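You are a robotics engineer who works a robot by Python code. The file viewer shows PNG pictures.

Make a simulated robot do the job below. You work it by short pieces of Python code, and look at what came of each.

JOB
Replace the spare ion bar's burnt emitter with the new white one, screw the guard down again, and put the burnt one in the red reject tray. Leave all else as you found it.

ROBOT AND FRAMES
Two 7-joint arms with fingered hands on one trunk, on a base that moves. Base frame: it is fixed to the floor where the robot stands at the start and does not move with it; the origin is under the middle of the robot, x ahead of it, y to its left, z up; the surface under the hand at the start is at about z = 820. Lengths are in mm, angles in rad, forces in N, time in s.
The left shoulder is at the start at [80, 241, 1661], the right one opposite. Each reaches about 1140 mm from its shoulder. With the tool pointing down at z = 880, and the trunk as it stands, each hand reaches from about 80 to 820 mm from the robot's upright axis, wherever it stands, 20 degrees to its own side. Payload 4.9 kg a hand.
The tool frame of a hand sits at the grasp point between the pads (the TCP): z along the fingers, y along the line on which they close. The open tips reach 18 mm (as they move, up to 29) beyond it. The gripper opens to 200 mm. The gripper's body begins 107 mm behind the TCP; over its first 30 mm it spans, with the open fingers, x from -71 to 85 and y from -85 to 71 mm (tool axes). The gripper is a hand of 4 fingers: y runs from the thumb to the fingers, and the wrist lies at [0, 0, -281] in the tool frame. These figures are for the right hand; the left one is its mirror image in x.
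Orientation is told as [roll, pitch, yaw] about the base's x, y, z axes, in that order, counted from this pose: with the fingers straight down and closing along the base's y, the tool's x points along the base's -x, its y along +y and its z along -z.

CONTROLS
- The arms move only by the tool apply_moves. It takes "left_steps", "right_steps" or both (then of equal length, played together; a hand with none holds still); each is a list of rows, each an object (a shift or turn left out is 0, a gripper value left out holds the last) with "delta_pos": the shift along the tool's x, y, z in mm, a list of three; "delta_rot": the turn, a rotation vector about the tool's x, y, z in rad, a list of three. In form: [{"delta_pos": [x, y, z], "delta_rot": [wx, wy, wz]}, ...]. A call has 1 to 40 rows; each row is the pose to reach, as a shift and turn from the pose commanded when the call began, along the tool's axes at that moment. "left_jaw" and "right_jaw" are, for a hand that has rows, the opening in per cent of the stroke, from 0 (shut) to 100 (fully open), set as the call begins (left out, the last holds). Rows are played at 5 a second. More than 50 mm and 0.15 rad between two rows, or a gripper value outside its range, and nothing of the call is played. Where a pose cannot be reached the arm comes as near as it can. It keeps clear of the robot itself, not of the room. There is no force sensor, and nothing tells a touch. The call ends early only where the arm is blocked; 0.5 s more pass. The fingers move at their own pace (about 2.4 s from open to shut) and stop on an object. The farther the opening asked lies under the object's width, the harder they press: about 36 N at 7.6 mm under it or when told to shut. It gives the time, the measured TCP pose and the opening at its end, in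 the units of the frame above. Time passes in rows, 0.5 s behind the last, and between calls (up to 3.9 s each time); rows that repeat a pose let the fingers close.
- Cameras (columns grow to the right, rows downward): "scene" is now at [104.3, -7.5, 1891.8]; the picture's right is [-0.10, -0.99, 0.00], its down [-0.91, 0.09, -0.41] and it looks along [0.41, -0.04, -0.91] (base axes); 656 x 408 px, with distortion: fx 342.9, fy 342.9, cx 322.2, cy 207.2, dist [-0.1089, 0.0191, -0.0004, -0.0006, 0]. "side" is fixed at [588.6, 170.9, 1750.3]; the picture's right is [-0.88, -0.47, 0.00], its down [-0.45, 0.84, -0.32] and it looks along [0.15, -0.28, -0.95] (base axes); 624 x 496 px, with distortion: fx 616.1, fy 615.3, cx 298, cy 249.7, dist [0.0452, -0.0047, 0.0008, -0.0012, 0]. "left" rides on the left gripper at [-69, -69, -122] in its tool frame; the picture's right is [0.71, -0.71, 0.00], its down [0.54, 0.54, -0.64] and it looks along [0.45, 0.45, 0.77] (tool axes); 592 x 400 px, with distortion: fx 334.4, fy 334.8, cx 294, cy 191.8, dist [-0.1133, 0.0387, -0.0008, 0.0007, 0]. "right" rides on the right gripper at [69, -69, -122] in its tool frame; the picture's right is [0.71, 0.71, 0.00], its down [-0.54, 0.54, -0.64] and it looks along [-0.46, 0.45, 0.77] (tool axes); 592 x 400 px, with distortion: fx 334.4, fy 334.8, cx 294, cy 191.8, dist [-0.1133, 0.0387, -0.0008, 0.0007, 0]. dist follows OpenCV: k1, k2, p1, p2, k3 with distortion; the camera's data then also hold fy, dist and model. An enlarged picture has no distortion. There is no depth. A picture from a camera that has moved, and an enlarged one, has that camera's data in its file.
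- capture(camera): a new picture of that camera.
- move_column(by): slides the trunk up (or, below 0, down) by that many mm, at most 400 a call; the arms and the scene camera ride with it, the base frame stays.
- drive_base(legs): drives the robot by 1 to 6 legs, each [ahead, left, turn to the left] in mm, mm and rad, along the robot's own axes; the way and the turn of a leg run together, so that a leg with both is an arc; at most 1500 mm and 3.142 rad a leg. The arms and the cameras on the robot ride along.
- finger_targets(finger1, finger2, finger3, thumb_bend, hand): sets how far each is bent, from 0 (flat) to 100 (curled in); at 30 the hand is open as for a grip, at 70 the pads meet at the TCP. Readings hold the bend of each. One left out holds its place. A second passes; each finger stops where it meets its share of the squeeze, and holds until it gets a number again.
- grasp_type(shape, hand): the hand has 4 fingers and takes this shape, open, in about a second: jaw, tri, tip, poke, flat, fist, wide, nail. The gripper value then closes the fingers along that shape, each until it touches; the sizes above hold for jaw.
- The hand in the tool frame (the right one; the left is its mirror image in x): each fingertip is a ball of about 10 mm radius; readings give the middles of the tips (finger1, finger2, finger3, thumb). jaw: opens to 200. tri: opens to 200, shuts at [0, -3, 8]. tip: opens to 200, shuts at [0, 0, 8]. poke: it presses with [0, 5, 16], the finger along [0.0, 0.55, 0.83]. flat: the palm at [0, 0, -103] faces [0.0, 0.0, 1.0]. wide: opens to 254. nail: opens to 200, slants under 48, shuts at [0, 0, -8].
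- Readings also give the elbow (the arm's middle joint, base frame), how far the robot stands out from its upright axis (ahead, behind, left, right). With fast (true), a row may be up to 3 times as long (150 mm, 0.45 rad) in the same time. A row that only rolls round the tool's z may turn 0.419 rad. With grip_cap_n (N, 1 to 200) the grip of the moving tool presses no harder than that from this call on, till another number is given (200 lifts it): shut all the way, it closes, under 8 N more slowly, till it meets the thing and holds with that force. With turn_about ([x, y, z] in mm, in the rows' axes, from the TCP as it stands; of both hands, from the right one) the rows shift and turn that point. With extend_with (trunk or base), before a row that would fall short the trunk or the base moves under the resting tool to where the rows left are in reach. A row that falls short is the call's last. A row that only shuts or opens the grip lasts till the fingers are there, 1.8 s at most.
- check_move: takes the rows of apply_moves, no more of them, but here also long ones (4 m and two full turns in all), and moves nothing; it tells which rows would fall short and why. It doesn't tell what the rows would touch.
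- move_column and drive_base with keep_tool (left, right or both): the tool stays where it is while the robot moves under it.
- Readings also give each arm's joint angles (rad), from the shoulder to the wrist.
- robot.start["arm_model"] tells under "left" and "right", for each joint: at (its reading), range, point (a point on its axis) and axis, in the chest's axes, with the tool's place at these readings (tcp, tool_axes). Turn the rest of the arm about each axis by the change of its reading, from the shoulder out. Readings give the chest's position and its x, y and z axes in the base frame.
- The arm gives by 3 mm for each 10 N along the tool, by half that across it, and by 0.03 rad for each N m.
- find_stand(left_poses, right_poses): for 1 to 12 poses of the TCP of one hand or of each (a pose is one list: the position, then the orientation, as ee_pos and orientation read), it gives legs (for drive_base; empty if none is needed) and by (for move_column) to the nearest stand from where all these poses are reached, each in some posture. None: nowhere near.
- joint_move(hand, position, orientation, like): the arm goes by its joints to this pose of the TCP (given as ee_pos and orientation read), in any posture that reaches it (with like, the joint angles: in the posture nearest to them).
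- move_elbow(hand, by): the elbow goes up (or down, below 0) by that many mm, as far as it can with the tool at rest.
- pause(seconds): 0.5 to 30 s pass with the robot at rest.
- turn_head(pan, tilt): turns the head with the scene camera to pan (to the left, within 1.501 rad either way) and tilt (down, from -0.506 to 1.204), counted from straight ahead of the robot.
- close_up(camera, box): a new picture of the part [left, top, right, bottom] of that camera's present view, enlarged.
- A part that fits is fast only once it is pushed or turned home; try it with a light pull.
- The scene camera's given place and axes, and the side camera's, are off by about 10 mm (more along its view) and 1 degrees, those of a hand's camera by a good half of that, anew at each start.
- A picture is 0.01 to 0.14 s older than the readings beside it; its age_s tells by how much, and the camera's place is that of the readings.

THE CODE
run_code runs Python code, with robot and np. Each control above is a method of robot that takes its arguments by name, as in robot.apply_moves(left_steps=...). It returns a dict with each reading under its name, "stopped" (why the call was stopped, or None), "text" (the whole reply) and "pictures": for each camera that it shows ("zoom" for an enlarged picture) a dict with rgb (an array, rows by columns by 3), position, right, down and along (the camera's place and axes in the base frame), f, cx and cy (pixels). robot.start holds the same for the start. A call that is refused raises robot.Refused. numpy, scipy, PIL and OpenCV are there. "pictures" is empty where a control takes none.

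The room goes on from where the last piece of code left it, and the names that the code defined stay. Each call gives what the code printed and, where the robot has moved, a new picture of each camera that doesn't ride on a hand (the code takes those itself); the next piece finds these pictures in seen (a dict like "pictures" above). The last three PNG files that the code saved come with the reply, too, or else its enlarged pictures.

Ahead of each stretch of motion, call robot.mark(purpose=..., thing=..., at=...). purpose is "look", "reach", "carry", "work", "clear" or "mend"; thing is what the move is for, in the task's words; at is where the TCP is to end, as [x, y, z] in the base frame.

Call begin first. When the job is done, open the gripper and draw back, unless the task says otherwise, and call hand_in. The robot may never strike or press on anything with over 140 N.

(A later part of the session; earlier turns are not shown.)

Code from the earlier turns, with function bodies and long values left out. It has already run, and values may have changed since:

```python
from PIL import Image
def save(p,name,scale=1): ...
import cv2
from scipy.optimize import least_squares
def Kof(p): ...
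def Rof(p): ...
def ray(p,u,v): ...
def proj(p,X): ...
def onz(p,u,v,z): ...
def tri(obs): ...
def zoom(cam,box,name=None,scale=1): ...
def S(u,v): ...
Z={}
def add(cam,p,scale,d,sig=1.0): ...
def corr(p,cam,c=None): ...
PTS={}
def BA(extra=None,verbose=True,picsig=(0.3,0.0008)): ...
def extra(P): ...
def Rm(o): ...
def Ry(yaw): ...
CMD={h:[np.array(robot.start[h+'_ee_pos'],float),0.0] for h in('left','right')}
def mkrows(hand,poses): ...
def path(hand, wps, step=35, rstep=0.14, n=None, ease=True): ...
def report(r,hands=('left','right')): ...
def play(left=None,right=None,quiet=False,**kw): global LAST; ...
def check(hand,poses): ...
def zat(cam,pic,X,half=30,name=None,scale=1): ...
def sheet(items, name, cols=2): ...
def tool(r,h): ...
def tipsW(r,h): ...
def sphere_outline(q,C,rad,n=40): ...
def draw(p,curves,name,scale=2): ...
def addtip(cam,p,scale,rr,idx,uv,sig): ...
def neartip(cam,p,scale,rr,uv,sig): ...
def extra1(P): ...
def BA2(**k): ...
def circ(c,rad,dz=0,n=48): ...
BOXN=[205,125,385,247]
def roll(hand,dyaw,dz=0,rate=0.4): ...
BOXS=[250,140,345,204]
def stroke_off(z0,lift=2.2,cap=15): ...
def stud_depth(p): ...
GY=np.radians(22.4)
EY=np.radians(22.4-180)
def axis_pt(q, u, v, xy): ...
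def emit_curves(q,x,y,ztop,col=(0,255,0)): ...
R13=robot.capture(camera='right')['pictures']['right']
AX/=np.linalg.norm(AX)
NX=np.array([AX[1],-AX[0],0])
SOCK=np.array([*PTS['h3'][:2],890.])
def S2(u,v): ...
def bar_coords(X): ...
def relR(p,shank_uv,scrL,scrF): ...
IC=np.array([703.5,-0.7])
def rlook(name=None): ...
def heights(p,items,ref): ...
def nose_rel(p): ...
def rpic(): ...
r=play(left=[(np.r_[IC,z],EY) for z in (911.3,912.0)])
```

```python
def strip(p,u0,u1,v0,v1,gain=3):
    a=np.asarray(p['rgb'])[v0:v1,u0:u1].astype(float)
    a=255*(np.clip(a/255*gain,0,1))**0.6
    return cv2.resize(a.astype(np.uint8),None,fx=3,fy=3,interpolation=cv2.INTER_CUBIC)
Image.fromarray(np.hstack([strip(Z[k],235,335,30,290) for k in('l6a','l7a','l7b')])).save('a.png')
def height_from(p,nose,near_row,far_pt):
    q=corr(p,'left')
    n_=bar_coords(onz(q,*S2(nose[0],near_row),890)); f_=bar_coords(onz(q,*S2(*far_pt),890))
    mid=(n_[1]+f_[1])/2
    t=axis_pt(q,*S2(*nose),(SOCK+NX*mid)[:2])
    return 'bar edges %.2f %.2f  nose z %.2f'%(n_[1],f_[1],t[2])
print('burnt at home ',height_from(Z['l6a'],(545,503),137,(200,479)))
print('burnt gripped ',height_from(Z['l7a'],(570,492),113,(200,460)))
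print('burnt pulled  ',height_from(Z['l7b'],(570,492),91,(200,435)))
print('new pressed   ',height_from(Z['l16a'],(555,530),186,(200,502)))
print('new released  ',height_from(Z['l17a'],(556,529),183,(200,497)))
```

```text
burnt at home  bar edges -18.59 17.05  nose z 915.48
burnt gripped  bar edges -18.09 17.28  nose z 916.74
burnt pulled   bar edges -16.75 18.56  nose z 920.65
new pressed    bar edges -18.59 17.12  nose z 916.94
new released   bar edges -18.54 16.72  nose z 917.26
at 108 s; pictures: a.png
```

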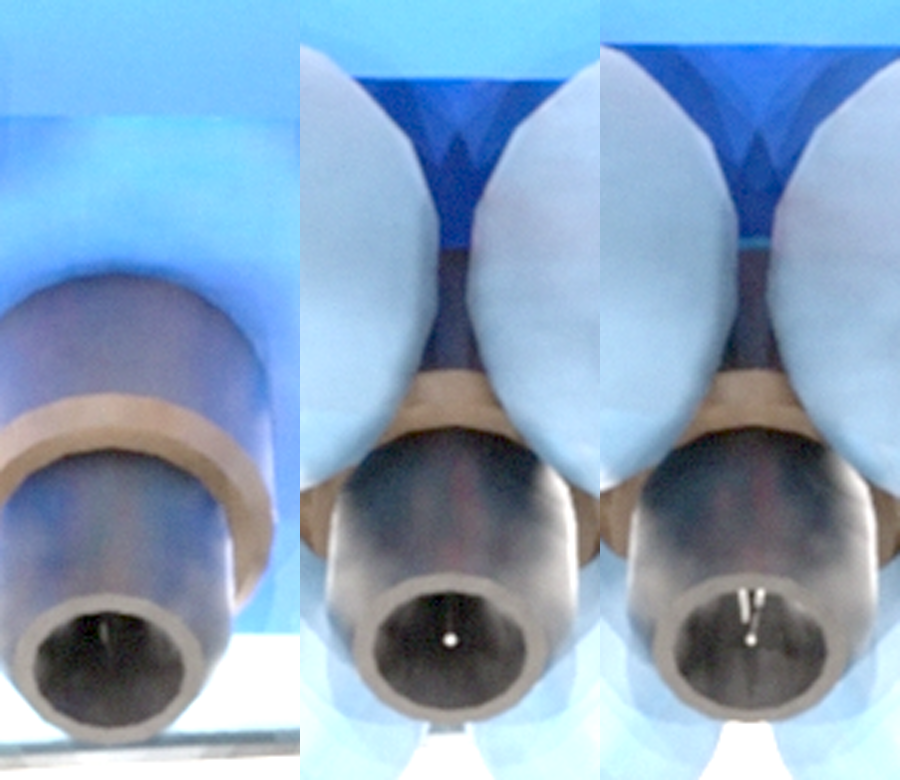

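```python
robot.mark(purpose='work',thing='grip the new emitter higher and press it home',at=[700.4,0.5,912])
r=play(left=[(np.r_[IC,912.0],EY)],left_jaw=13,quiet=True)
r=play(left=[(np.r_[IC+[-0.4,-0.6],914.5],EY)])
Z['r19a']=rpic(); save(Z['r19a'],'a.png',2); print(nose_rel(Z['r19a']))
Z['l19a']=zoom('left',[215,80,385,240],'b.png',2)
```

```text
t 110.1 stopped None
left pos [700.6, -1.2, 914.6] err [-2.5  0.1  0.1] ori [0.0, -0.001, -2.751] cmdyaw -2.751 open 26.8
   tips [[-23.2, 0.1, 7.8], [-0.2, 22.9, 8.1], [22.9, -0.4, 8.2], [0.0, -22.7, 8.3]] bend [65.0, 65.0, 65.0, 65.0]
   q [-0.258, 0.525, -0.22, 0.92, 0.11, -1.433, -0.745] elbow [328.9, 165.4, 1291.8]
('lateral 0.17 mm, rise -0.60 mm vs first press', array([0.95, 0.96]))
at 110 s; pictures: scene, side, a.png, b.png
```

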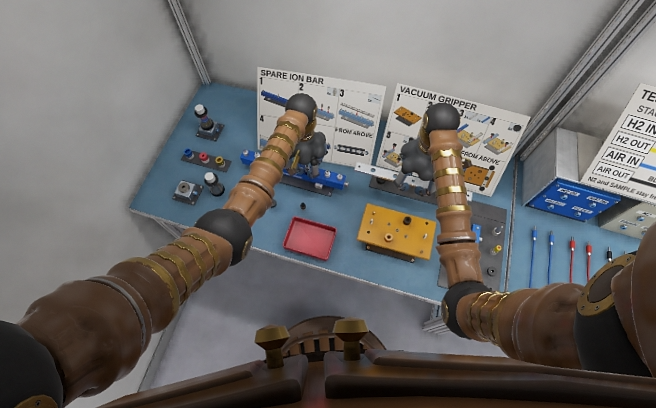

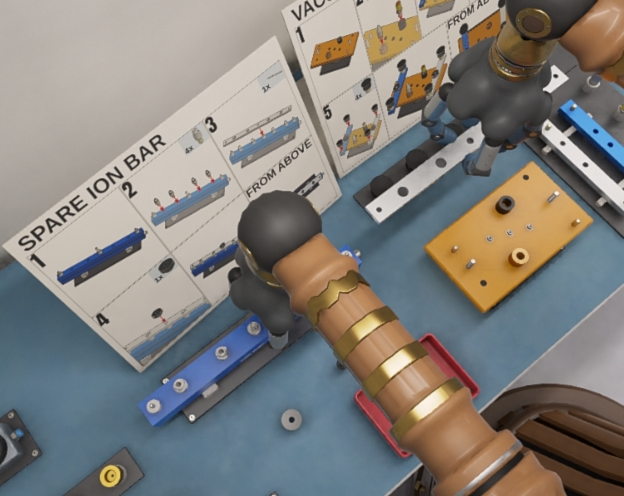

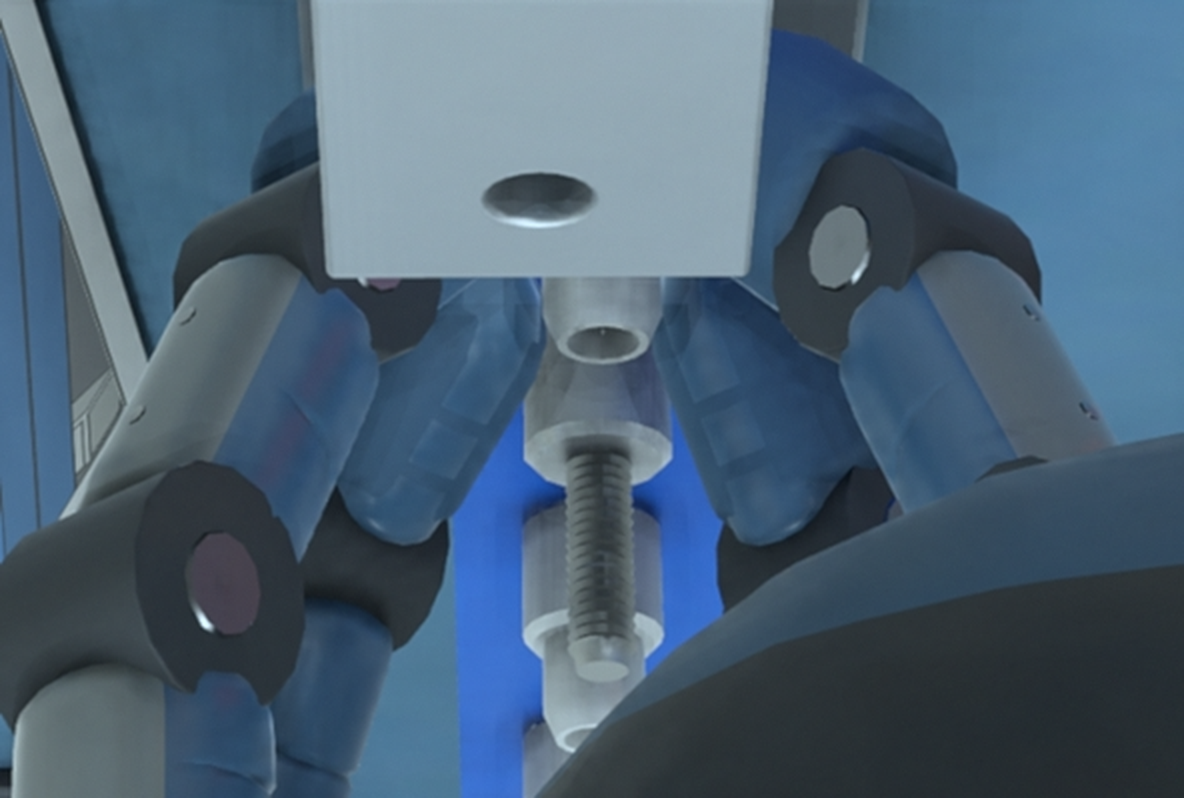

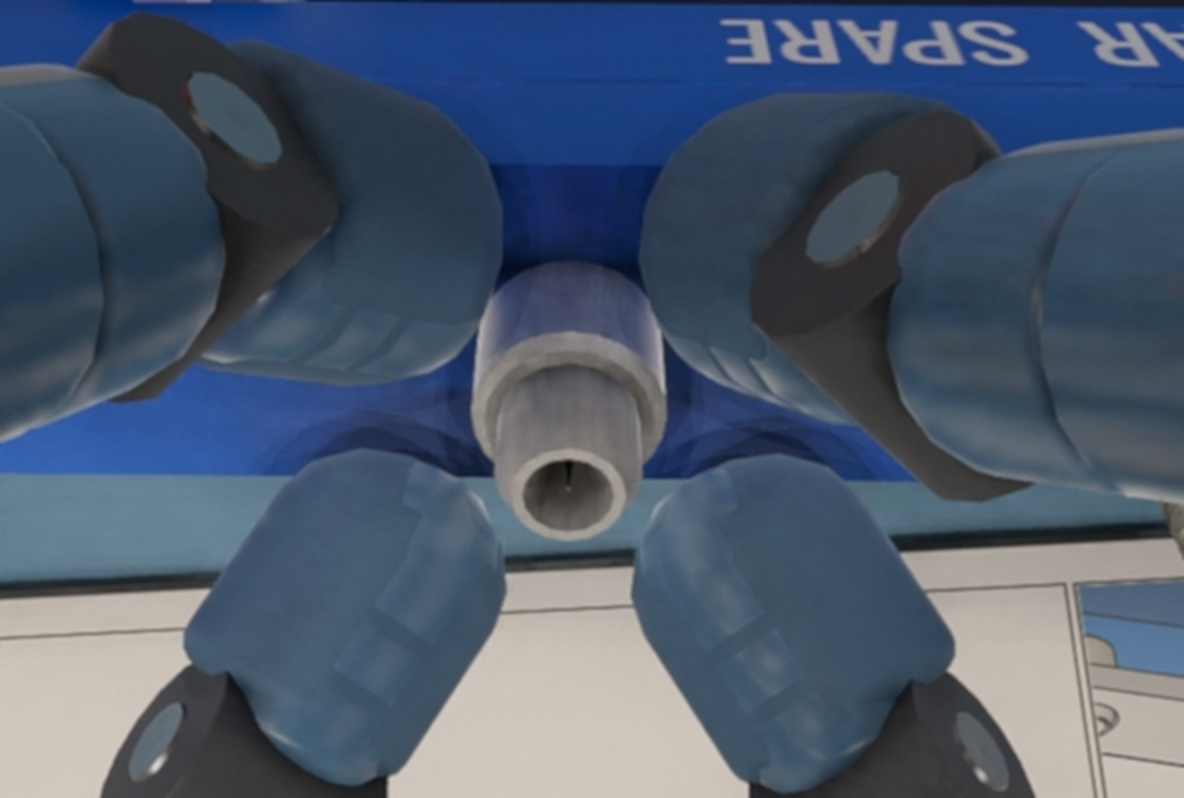

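```python
print('new free',height_from(Z['l19a'],(569,494),166,(150,476)))
IC2=IC+[-0.4,-0.6]
r=play(left=[(np.r_[IC2,914.0],EY)],left_jaw=0,grip_cap_n=25,quiet=True); print(r['left_ee_pos'],r['left_opening'])
print('gripped',nose_rel(rpic()))
r=play(left=[(np.r_[IC2,z],EY) for z in (911.5,909,907,906,906)])
Z['r20a']=rpic(); save(Z['r20a'],'a.png',2); print('pressed',nose_rel(Z['r20a']))
Z['l20a']=zoom('left',[215,80,385,240],'b.png',2)
```

```text
new free bar edges -16.97 19.00  nose z 916.18
[701.4, 0.5, 914.7] 13.2
gripped ('lateral -0.27 mm, rise 0.01 mm vs first press', array([0.94, 0.96]))
t 112.7 stopped None
left pos [699.6, -0.5, 912.6] err [-3.5  0.8  6.6] ori [-0.002, -0.001, -2.751] cmdyaw -2.751 open 12.2
   tips [[-15.0, -0.4, 7.7], [-0.8, 14.9, 8.3], [15.1, 0.5, 7.0], [-0.3, -14.5, 7.9]] bend [68.0, 68.0, 69.0, 68.0]
   q [-0.26, 0.534, -0.218, 0.897, 0.11, -1.422, -0.747] elbow [330.7, 163.9, 1295.2]
pressed ('lateral -0.15 mm, rise -0.50 mm vs first press', array([0.94, 0.97]))
at 113 s; pictures: scene, side, a.png, b.png
```

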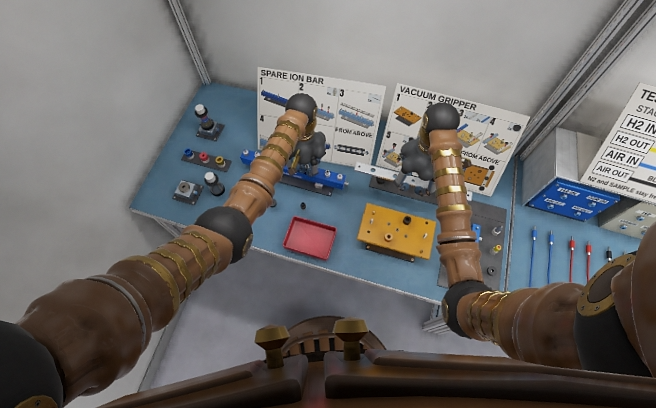

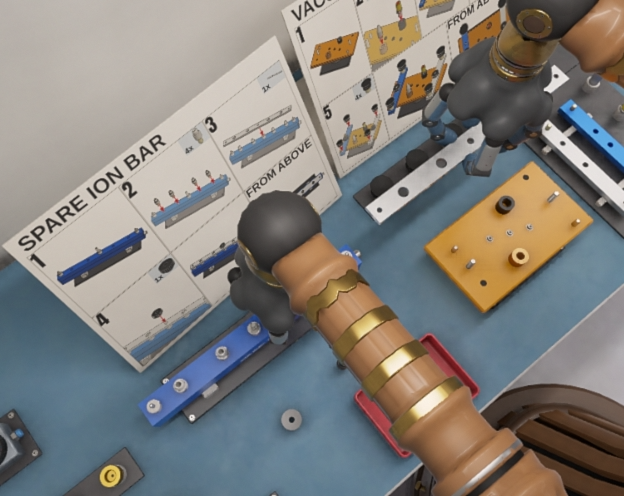

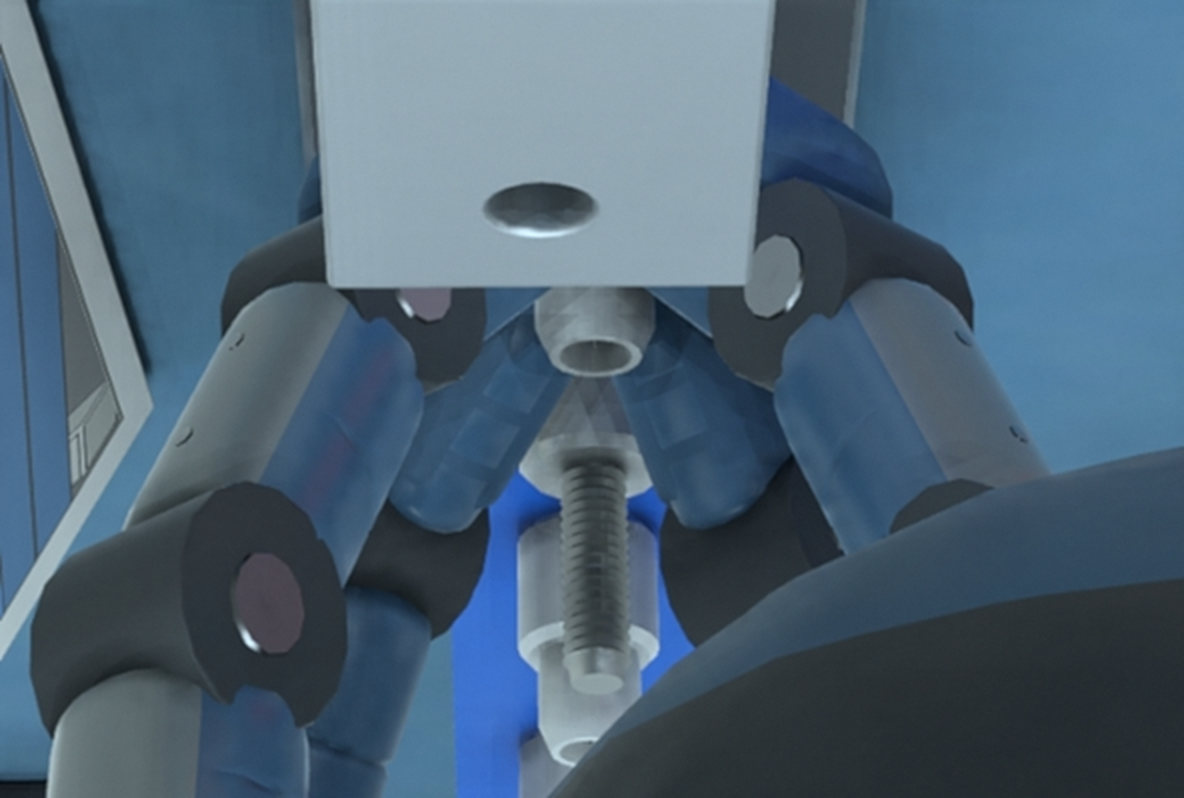

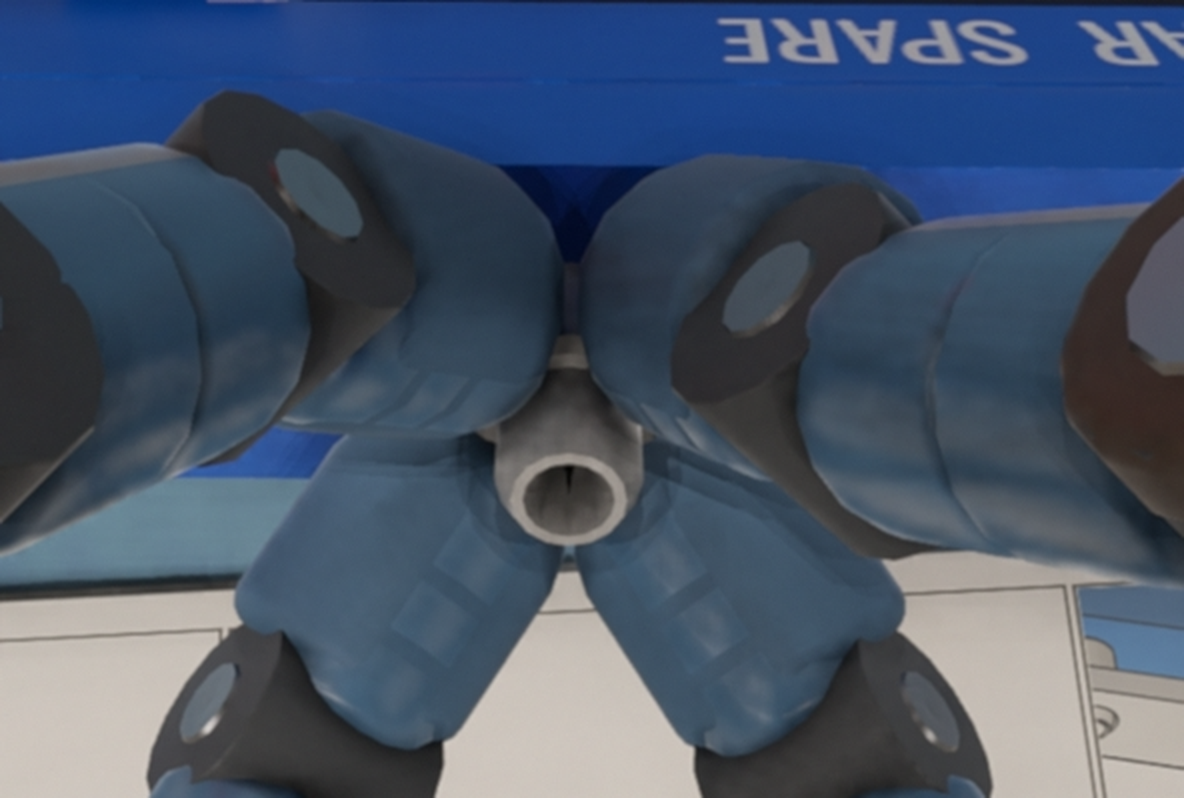

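```python
robot.mark(purpose='work',thing='light pull on the new emitter',at=[700.4,0.5,914])
r=play(left=[(np.r_[IC2,z],EY) for z in (910,913,914.8)])
Z['r21a']=rpic(); print('pulled',nose_rel(Z['r21a']))
```

```text
t 113.8 stopped None
left pos [700.8, -0.4, 915.7] err [-2.3  0.9  0.9] ori [-0.002, -0.001, -2.753] cmdyaw -2.751 open 12.3
   tips [[-15.0, -0.4, 7.7], [-0.8, 14.9, 8.3], [15.1, 0.5, 7.0], [-0.3, -14.5, 7.9]] bend [68.0, 68.0, 68.0, 67.0]
   q [-0.257, 0.522, -0.22, 0.929, 0.108, -1.438, -0.747] elbow [326.8, 165.4, 1291.2]
pulled ('lateral -0.43 mm, rise 1.59 mm vs first press', array([0.9 , 0.94]))
at 114 s; pictures: scene, side, 212_zoom.png
```

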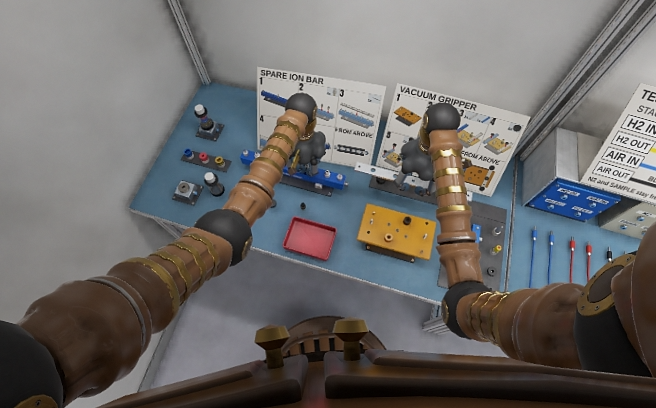

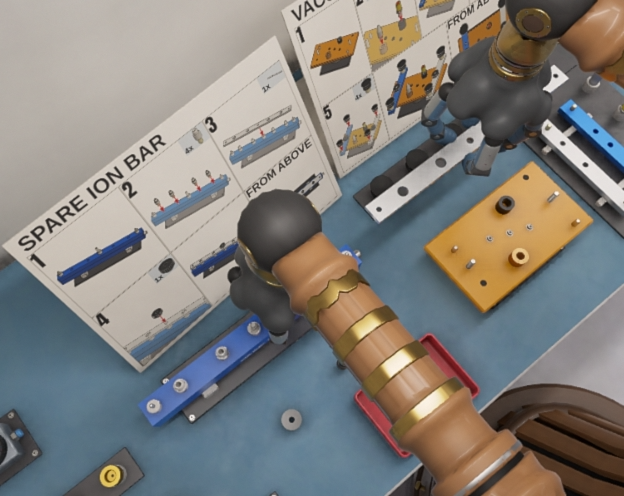

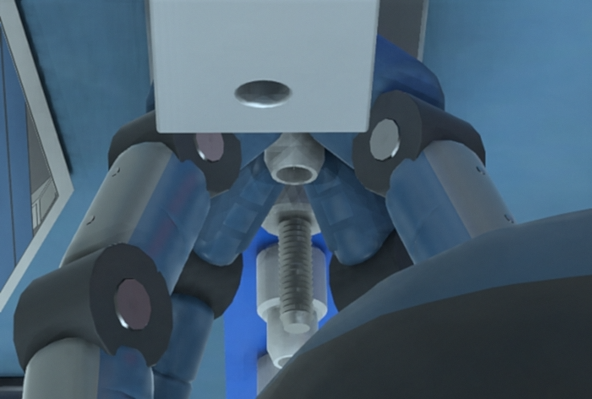

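```python
robot.mark(purpose='work',thing='seat the new emitter',at=[700.4,0.5,912])
play(left=[(np.r_[IC2,z],EY) for z in (912.5,910.5)],quiet=True)
robot.mark(purpose='clear',thing='new white emitter',at=[700.4,0.5,950])
play(left=[(np.r_[IC2,910.5],EY)],left_jaw=22,quiet=True)
print('released',nose_rel(rpic()))
zs=zoom('side',[240,380,344,463]); q=corr(zs,'side')
g=np.asarray(zs['rgb']).astype(float).mean(2); uv=proj(q,[617,130,837])[0]; u0,v0=int(uv[0]),int(uv[1])
sub=g[v0-45:v0+45,u0-45:u0+45]; m=(sub<0.75*np.median(sub)); ys,xs=np.nonzero(m); NUTB=onz(q,xs.mean()+u0-45,ys.mean()+v0-45,837); print('nut on bench',NUTB)
robot.mark(purpose='reach',thing='knurled nut on the bench',at=[float(NUTB[0]),float(NUTB[1]),841])
pl=[(np.r_[IC2,z],EY) for z in (917,930,945)]
NY=-1.18
sv=CMD['left']; CMD['left']=list(pl[-1]); pl+=path('left',[([660,45,950],-2.25),([NUTB[0]+5,NUTB[1]-6,905],-1.5),([NUTB[0]+3,NUTB[1]-0.7,866],NY)],step=25,ease=False); CMD['left']=sv
r=play(left=pl)
L22=robot.capture(camera='left')['pictures']['left']
Z['l22']=zoom('left',[215,80,385,240]); q=corr(Z['l22'],'left')
draw(Z['l22'],[(proj(q,circ(NUTB,r_,dz)),(0,255,0)) for r_,dz in((14.5,0),(4.3,0),(14.5,-10))],'a.png')
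Z['s_22']=zoom('side',[235,255,339,338],'b.png',1.5)
Z['c_22']=zoom('scene',[280,150,360,200],'c.png',1.5)
```

```text
released ('lateral 0.25 mm, rise -0.63 mm vs first press', array([0.93, 0.89]))
nut on bench [617.8  130.07 837.  ]
t 120.8 stopped None
left pos [616.2, 129.7, 866.5] err [-4.6   0.33  0.5 ] ori [-0.002, -0.002, -1.181] cmdyaw -1.18 open 44.9
   tips [[-32.3, 0.1, 8.1], [-0.5, 32.0, 7.9], [32.2, -0.2, 7.6], [0.0, -31.1, 8.2]] bend [61.0, 61.0, 61.0, 61.0]
   q [-0.232, 0.218, 0.037, 1.25, -0.005, -1.464, 0.588] elbow [213.9, 210.0, 1232.9]
at 121 s; pictures: scene, side, a.png, b.png, c.png
```

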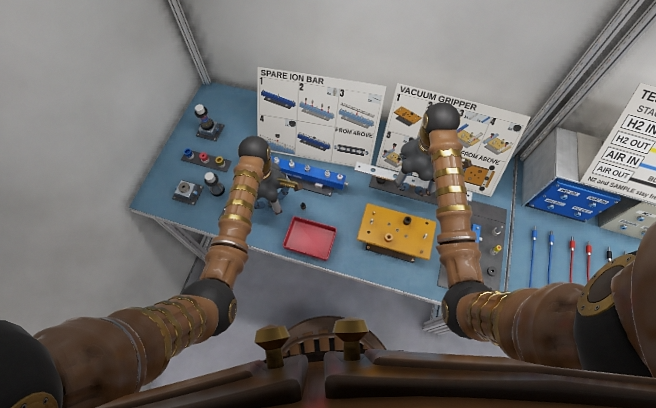

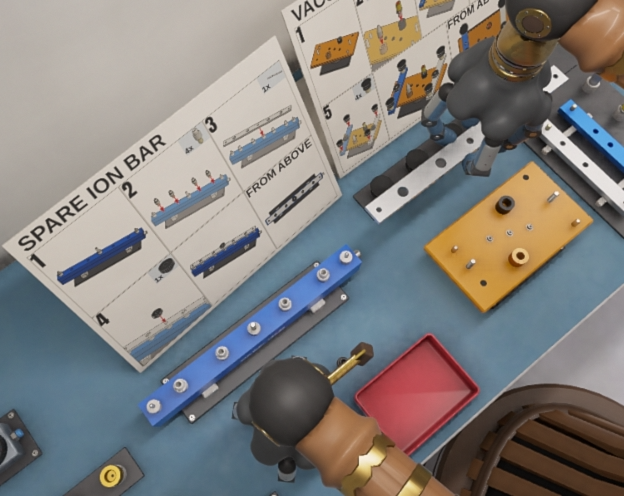

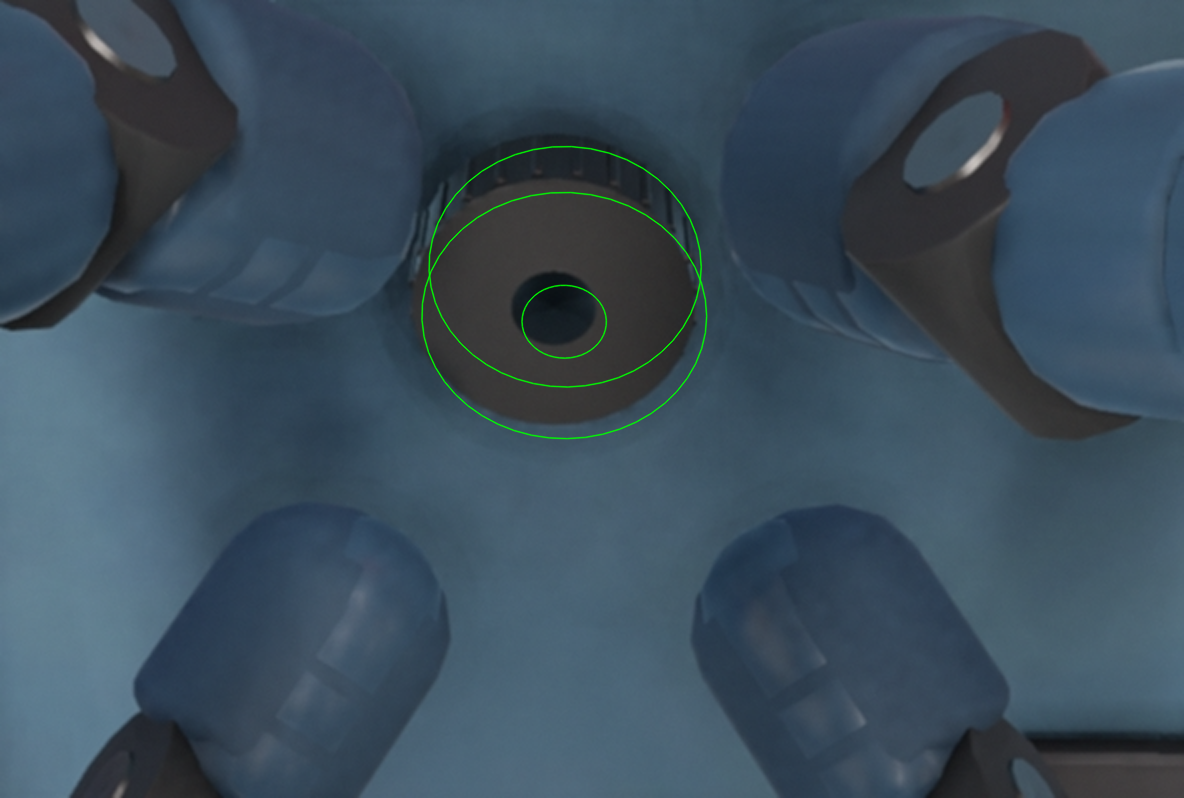

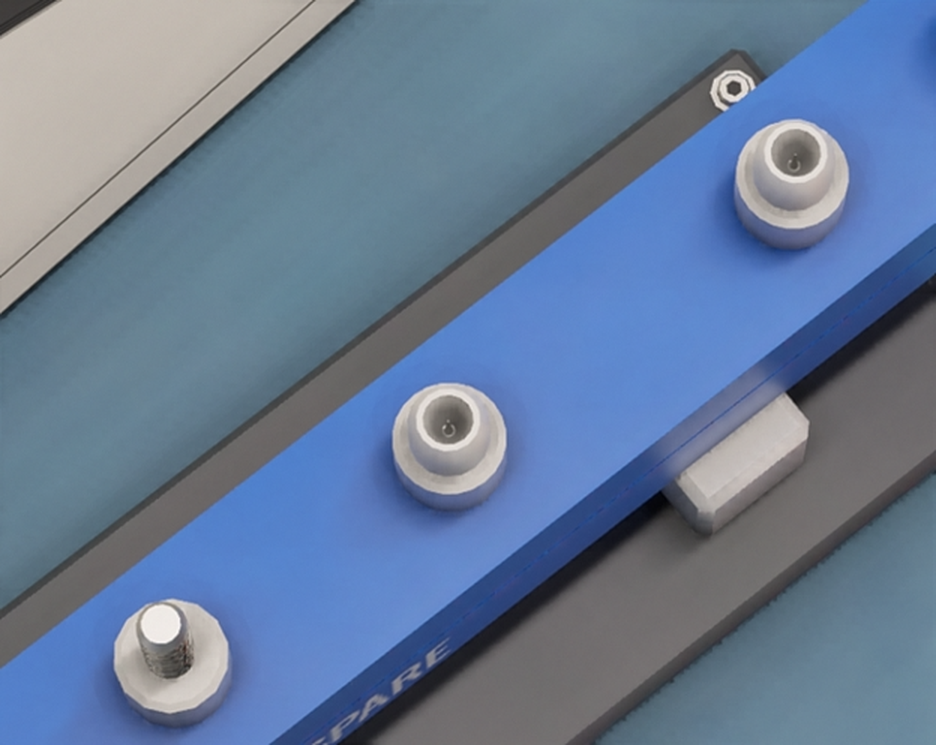

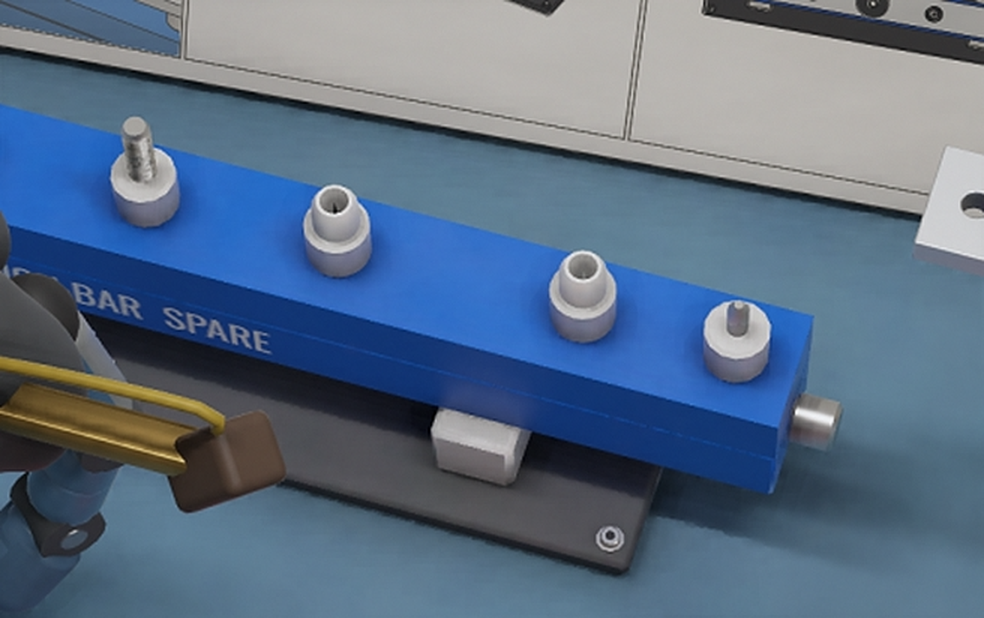

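```python
nb=onz(corr(Z['l22'],'left'),*S2(554,308),836.5); print(nb)
NB=np.array([nb[0]+3.8,nb[1]-0.7,841.3]); print(NB)
r=play(left=[(np.r_[NB[:2],z],NY) for z in (858,850,844,841.3)])
Z['l23']=zoom('left',BOXN,'a.png')
e=np.array(r['left_ee_pos'])[:2]-nb[:2]; print('off',e)
if np.linalg.norm(e)<2.5:
    r=play(left=[(NB,NY)],left_jaw=0,grip_cap_n=15)
    Z['l24']=zoom('left',BOXS,'b.png')
```

```text
[618.21 128.48 836.5 ]
[622.01 127.78 841.3 ]
t 122.1 stopped None
left pos [619.4, 129.6, 842.8] err [-2.61  1.82  1.5 ] ori [-0.002, -0.002, -1.181] cmdyaw -1.18 open 44.9
   tips [[-32.3, 0.1, 8.1], [-0.5, 32.0, 7.9], [32.2, -0.2, 7.6], [0.0, -31.1, 8.2]] bend [61.0, 61.0, 61.0, 61.0]
   q [-0.23, 0.241, 0.037, 1.155, -0.007, -1.395, 0.588] elbow [224.1, 209.2, 1237.6]
off [1.19 1.12]
t 123.4 stopped None
left pos [619.0, 129.6, 842.6] err [-3.01  1.82  1.3 ] ori [-0.002, -0.002, -1.181] cmdyaw -1.18 open 25.9
   tips [[-19.1, 0.4, 8.1], [0.8, 20.5, 7.7], [23.5, -1.0, 8.7], [-0.6, -22.7, 8.5]] bend [66.0, 66.0, 65.0, 64.0]
   q [-0.23, 0.241, 0.037, 1.157, -0.007, -1.395, 0.588] elbow [223.1, 211.1, 1236.8]
at 123 s; pictures: scene, side, a.png, b.png
```

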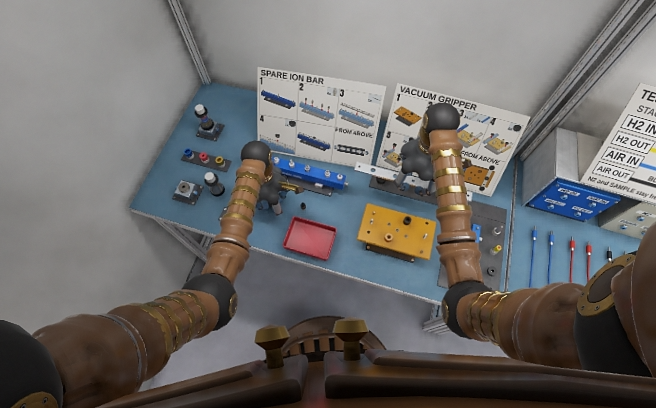

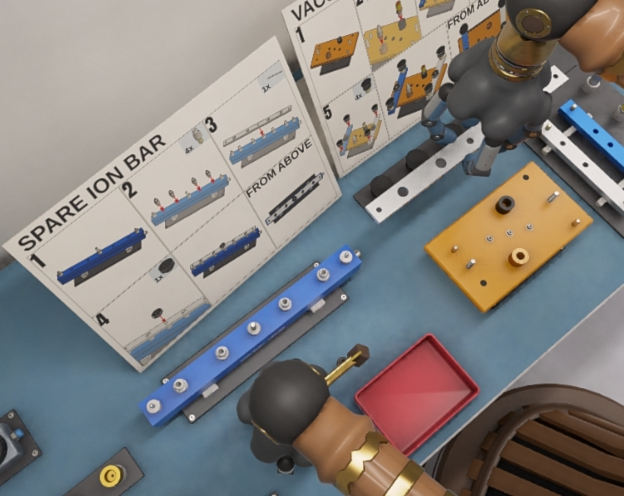

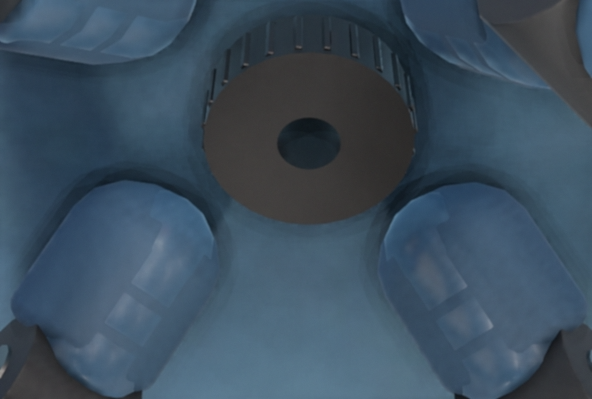

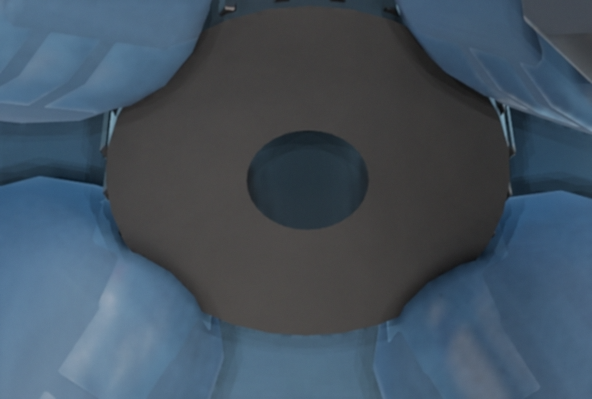

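```python
robot.mark(purpose='carry',thing='guard, back onto its pins (left hand waits with the nut)',at=[721,50,916])
pl=[(NB+[0,0,dz],NY) for dz in (5,18)]
sv=CMD['left']; CMD['left']=list(pl[-1]); pl+=path('left',[([612,160,915],-0.6),([595,240,965],0.4)],ease=False); CMD['left']=sv
pr=[tuple(CMD['right'])]*3+path('right',[([690,-25,980],GY),([720.4,49.6,968],GY)],step=30)+[(np.array([720.4,49.6,z]),GY) for z in (958,950.8)]
print(len(pl),len(pr))
r=play(left=pl,right=pr); rr25=r
R25=robot.capture(camera='right')['pictures']['right']
Z['r25b']=zoom('right',[170,60,420,260],'a.png',1.5)
Z['r25c']=zoom('right',[200,230,400,365],'b.png',1.5)
Z['c_g25']=zoom('scene',[230,125,360,205],'c.png',1.5)
```

```text
14 19
t 128.4 stopped None
left pos [592.8, 240.9, 965.1] err [-2.2  0.9  0.1] ori [0.001, 0.006, 0.396] cmdyaw 0.4 open 26.0
   tips [[-19.1, 0.4, 8.1], [-0.2, 20.2, 8.3], [22.4, -0.7, 7.2], [-0.5, -21.5, 7.3]] bend [66.0, 66.0, 65.0, 64.0]
   q [-0.22, 0.122, 0.246, 1.616, -0.028, -1.737, 1.937] elbow [177.7, 230.1, 1220.5]
right pos [719.4, 50.3, 950.6] err [-1.   0.7 -0.2] ori [0.0, -0.001, 0.394] cmdyaw 0.391 open 45.8
   tips [[27.8, 2.4, 6.1], [2.3, 28.3, 5.9], [-28.2, -1.6, 7.0], [-0.3, -30.5, 6.1]] bend [63.0, 63.0, 63.0, 61.0]
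   q [-0.101, 0.696, -0.771, 0.85, 0.468, -1.407, -1.302] elbow [386.4, -179.3, 1335.7]
at 128 s; pictures: scene, side, a.png, b.png, c.png
```

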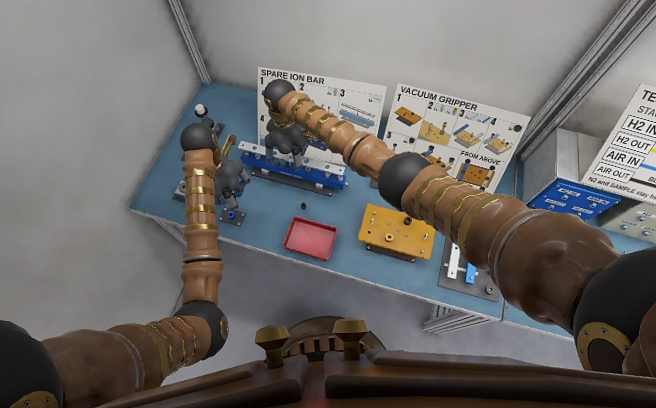

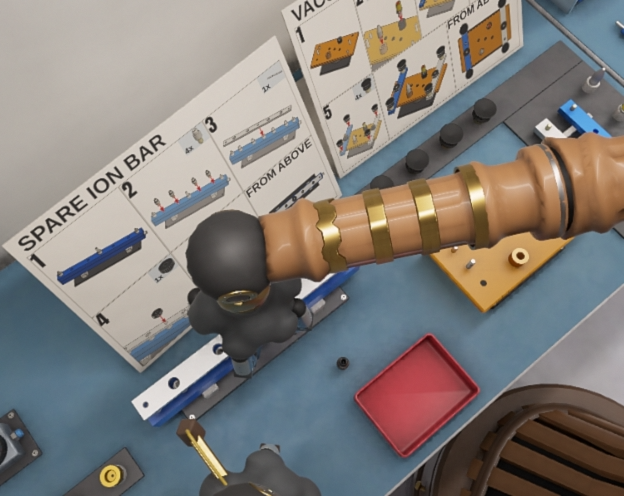

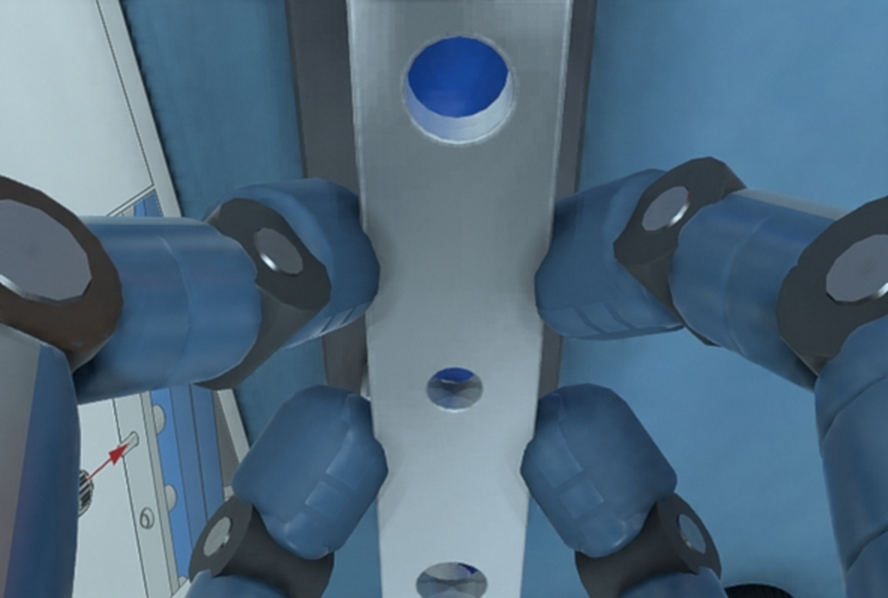

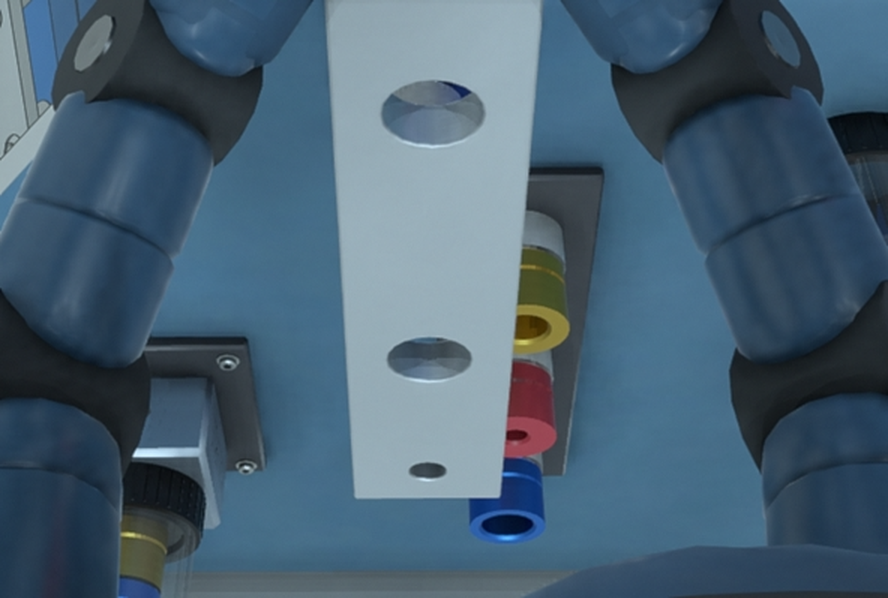

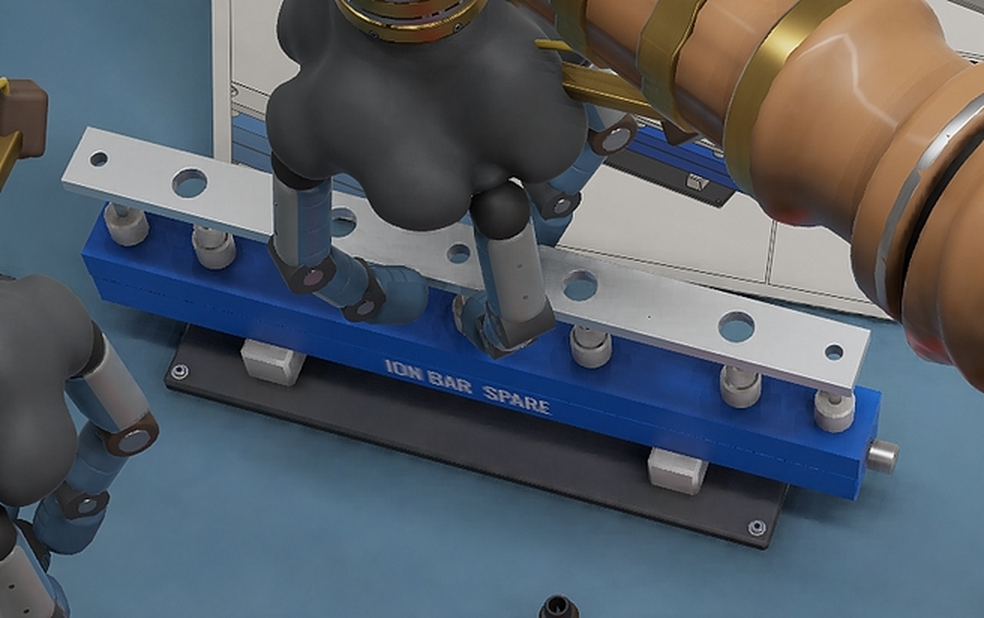

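```python
HS=PTS['hs'].copy()
GM={n:np.array([(PTS[n]-HS)@AX,0,0]) for n in('pinL','h2','h3','h4','pinR')}; GM['hs']=np.zeros(3); GM['h1']=-GM['h4']; print(GM)
def shift_from(p,cam,refs,scale):
    q=corr(p,cam); return np.mean([ (np.array(uv)+.5)/scale-.5-proj(q,PTS[n] if isinstance(n,str) else n)[0] for n,uv in refs],0)
def fit_guard(views):
    def pts(x,names):
        c=HS+AX*x[0]+NX*x[1]+[0,0,x[2]]; d=AX+NX*x[3]/167+np.array([0,0,x[4]/167]); d/=np.linalg.norm(d)
        return [c+d*GM[n][0] for n in names]
    def f(x):
        r=[]
        for p,cam,scale,obs,off,sg in views:
            uv=proj(corr(p,cam),pts(x,list(obs)))+off
            r+=list(((uv-((np.array(list(obs.values()))+.5)/scale-.5))/sg).ravel())
        return r
    s_=least_squares(f,[0,0,30,0,0]); print('along %.2f across %.2f height %.2f | left end: across %+.2f height %+.2f | rms %.2f'%(*s_.x,np.sqrt(np.mean(s_.fun**2)))); return s_.x
offc=shift_from(Z['c_g25'],'scene',[('sFL',(180,371)),('sFR',(757,527))],1.5); print(offc)
vc=(Z['c_g25'],'scene',1.5,{'pinL':(99,158.5),'h1':(190,183),'hs':(459,253),'h3':(580,285),'h4':(736,326),'pinR':(834,352)},offc,0.6)
vr1=(Z['r25b'],'right',1.5,{'h3':(459,89.5),'hs':(454.5,389)},0,2.)
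vr2=(Z['r25c'],'right',1.5,{'h2':(433,114),'h1':(429,360),'pinL':(427,471)},0,2.)
fit_guard([vr1,vr2]); fit_guard([vc,vr1,vr2])
print('at lift-off'); offc4=shift_from(Z['c_g4'],'scene',[('sFL',(180,371)),('sFR',(757,527))],1.5)
v4=[(Z['c_g4'],'scene',1.5,{'pinL':(98,157.5),'h1':(189,182),'hs':(458,252),'h3':(579.5,284),'h4':(736,324.5),'pinR':(834,350)},offc4,0.6),(Z['r4b'],'right',1.5,{'h3':(459,88),'hs':(456,389)},0,2.),(Z['r4c'],'right',1.5,{'h2':(437,117),'h1':(435,367),'pinL':(434,481)},0,2.)]
fit_guard(v4[1:]); fit_guard(v4)
Z['s_g25']=zoom('side',[115,360,219,443],'a.png',1.5)
```

```text
{'pinL': array([167.48,   0.  ,   0.  ]), 'h2': array([55.,  0.,  0.]), 'h3': array([-54.75,   0.  ,   0.  ]), 'h4': array([-124.61,    0.  ,    0.  ]), 'pinR': array([-167.5,    0. ,    0. ]), 'hs': array([0., 0., 0.]), 'h1': array([124.61,  -0.  ,  -0.  ])}
[0.13 0.54]
along 2.11 across -3.54 height 34.45 | left end: across +0.88 height -1.02 | rms 0.08
along 0.81 across -3.15 height 37.08 | left end: across +1.67 height -2.70 | rms 1.14
at lift-off
along 2.45 across -1.04 height 33.51 | left end: across +0.05 height +0.51 | rms 0.07
along 1.97 across -0.91 height 34.63 | left end: across +0.39 height -0.45 | rms 0.50
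at 128 s; pictures: a.png
```

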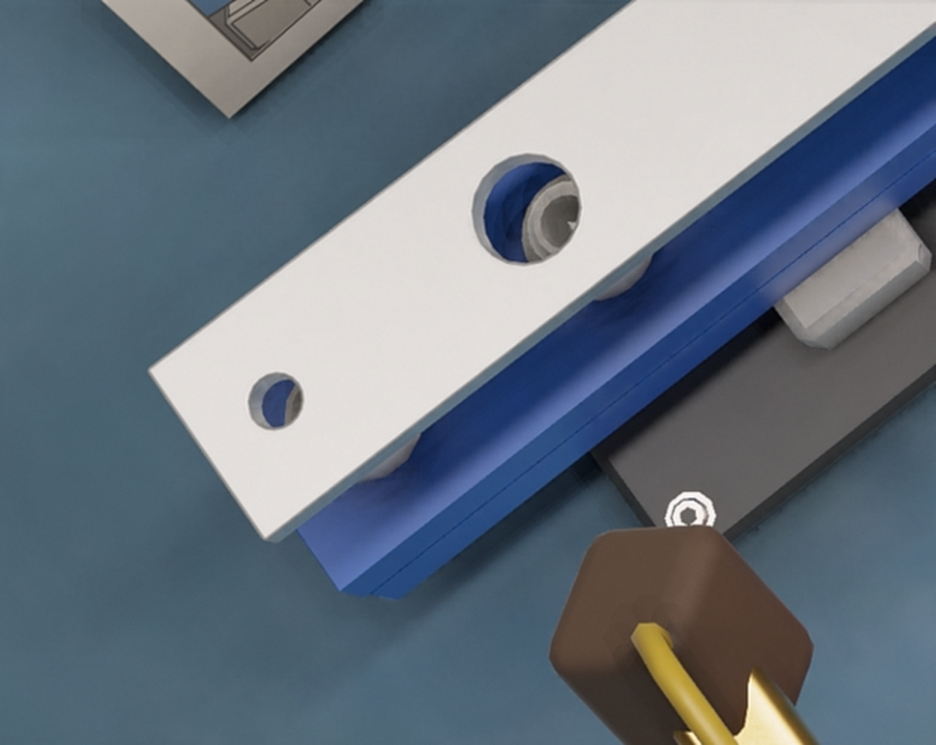

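```python
def fit_guard2(views,h0,tilt0=0):
    def pts(x,names):
        c=HS+AX*x[0]+NX*x[1]+[0,0,x[2]]; d=AX+NX*x[3]/167+np.array([0,0,x[4]/167]); d/=np.linalg.norm(d)
        return [c+d*GM[n][0] for n in names]
    def f(x):
        r=[(x[2]-h0)/1.0,(x[4]-tilt0)/1.0]
        for p,cam,scale,obs,off,sg in views:
            uv=proj(corr(p,cam),pts(x,list(obs)))+off
            r+=list(((uv-((np.array(list(obs.values()))+.5)/scale-.5))/sg).ravel())
        return r
    s_=least_squares(f,[0,0,30,0,0]); print('along %.2f across %.2f height %.2f | left end: across %+.2f height %+.2f | rms %.2f'%(*s_.x,np.sqrt(np.mean(s_.fun**2)))); return s_.x
offs=shift_from(Z['s_g25'],'side',[('sFL',(690,514))],1.5); print(offs)
vs=(Z['s_g25'],'side',1.5,{'pinL':(276,401),'h1':(527,209)},offs,1.0)
x=fit_guard2([vc,vs],34.3,-0.5)
```

```text
[-1.53 -0.37]
along 1.11 across -2.32 height 35.98 | left end: across +0.99 height -1.29 | rms 0.87
at 128 s; pictures: none, as the robot has not moved
```

```python
GC=np.array([721.7,48.1]); GY2=GY+0.004
r=play(right=[(np.r_[GC,z],GY2) for z in (946,942,939.5)]); rr26=r
Z['r26b']=zoom('right',[170,60,420,260],'a.png',1.5)
Z['c_g26']=zoom('scene',[230,125,360,205],'c.png',1.5)
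Z['s_g26']=zoom('side',[115,360,219,443],'b.png',1.5)
```

```text
t 129.5 stopped None
right pos [721.8, 48.8, 939.5] err [0.1 0.7 0. ] ori [0.0, -0.001, 0.394] cmdyaw 0.395 open 45.8
   tips [[27.8, 2.4, 6.1], [2.3, 28.3, 5.9], [-28.2, -1.6, 7.0], [-0.3, -30.5, 6.1]] bend [63.0, 63.0, 63.0, 61.0]
   q [-0.113, 0.703, -0.768, 0.805, 0.473, -1.374, -1.314] elbow [389.5, -176.0, 1340.6]
at 130 s; pictures: scene, side, a.png, c.png, b.png
```

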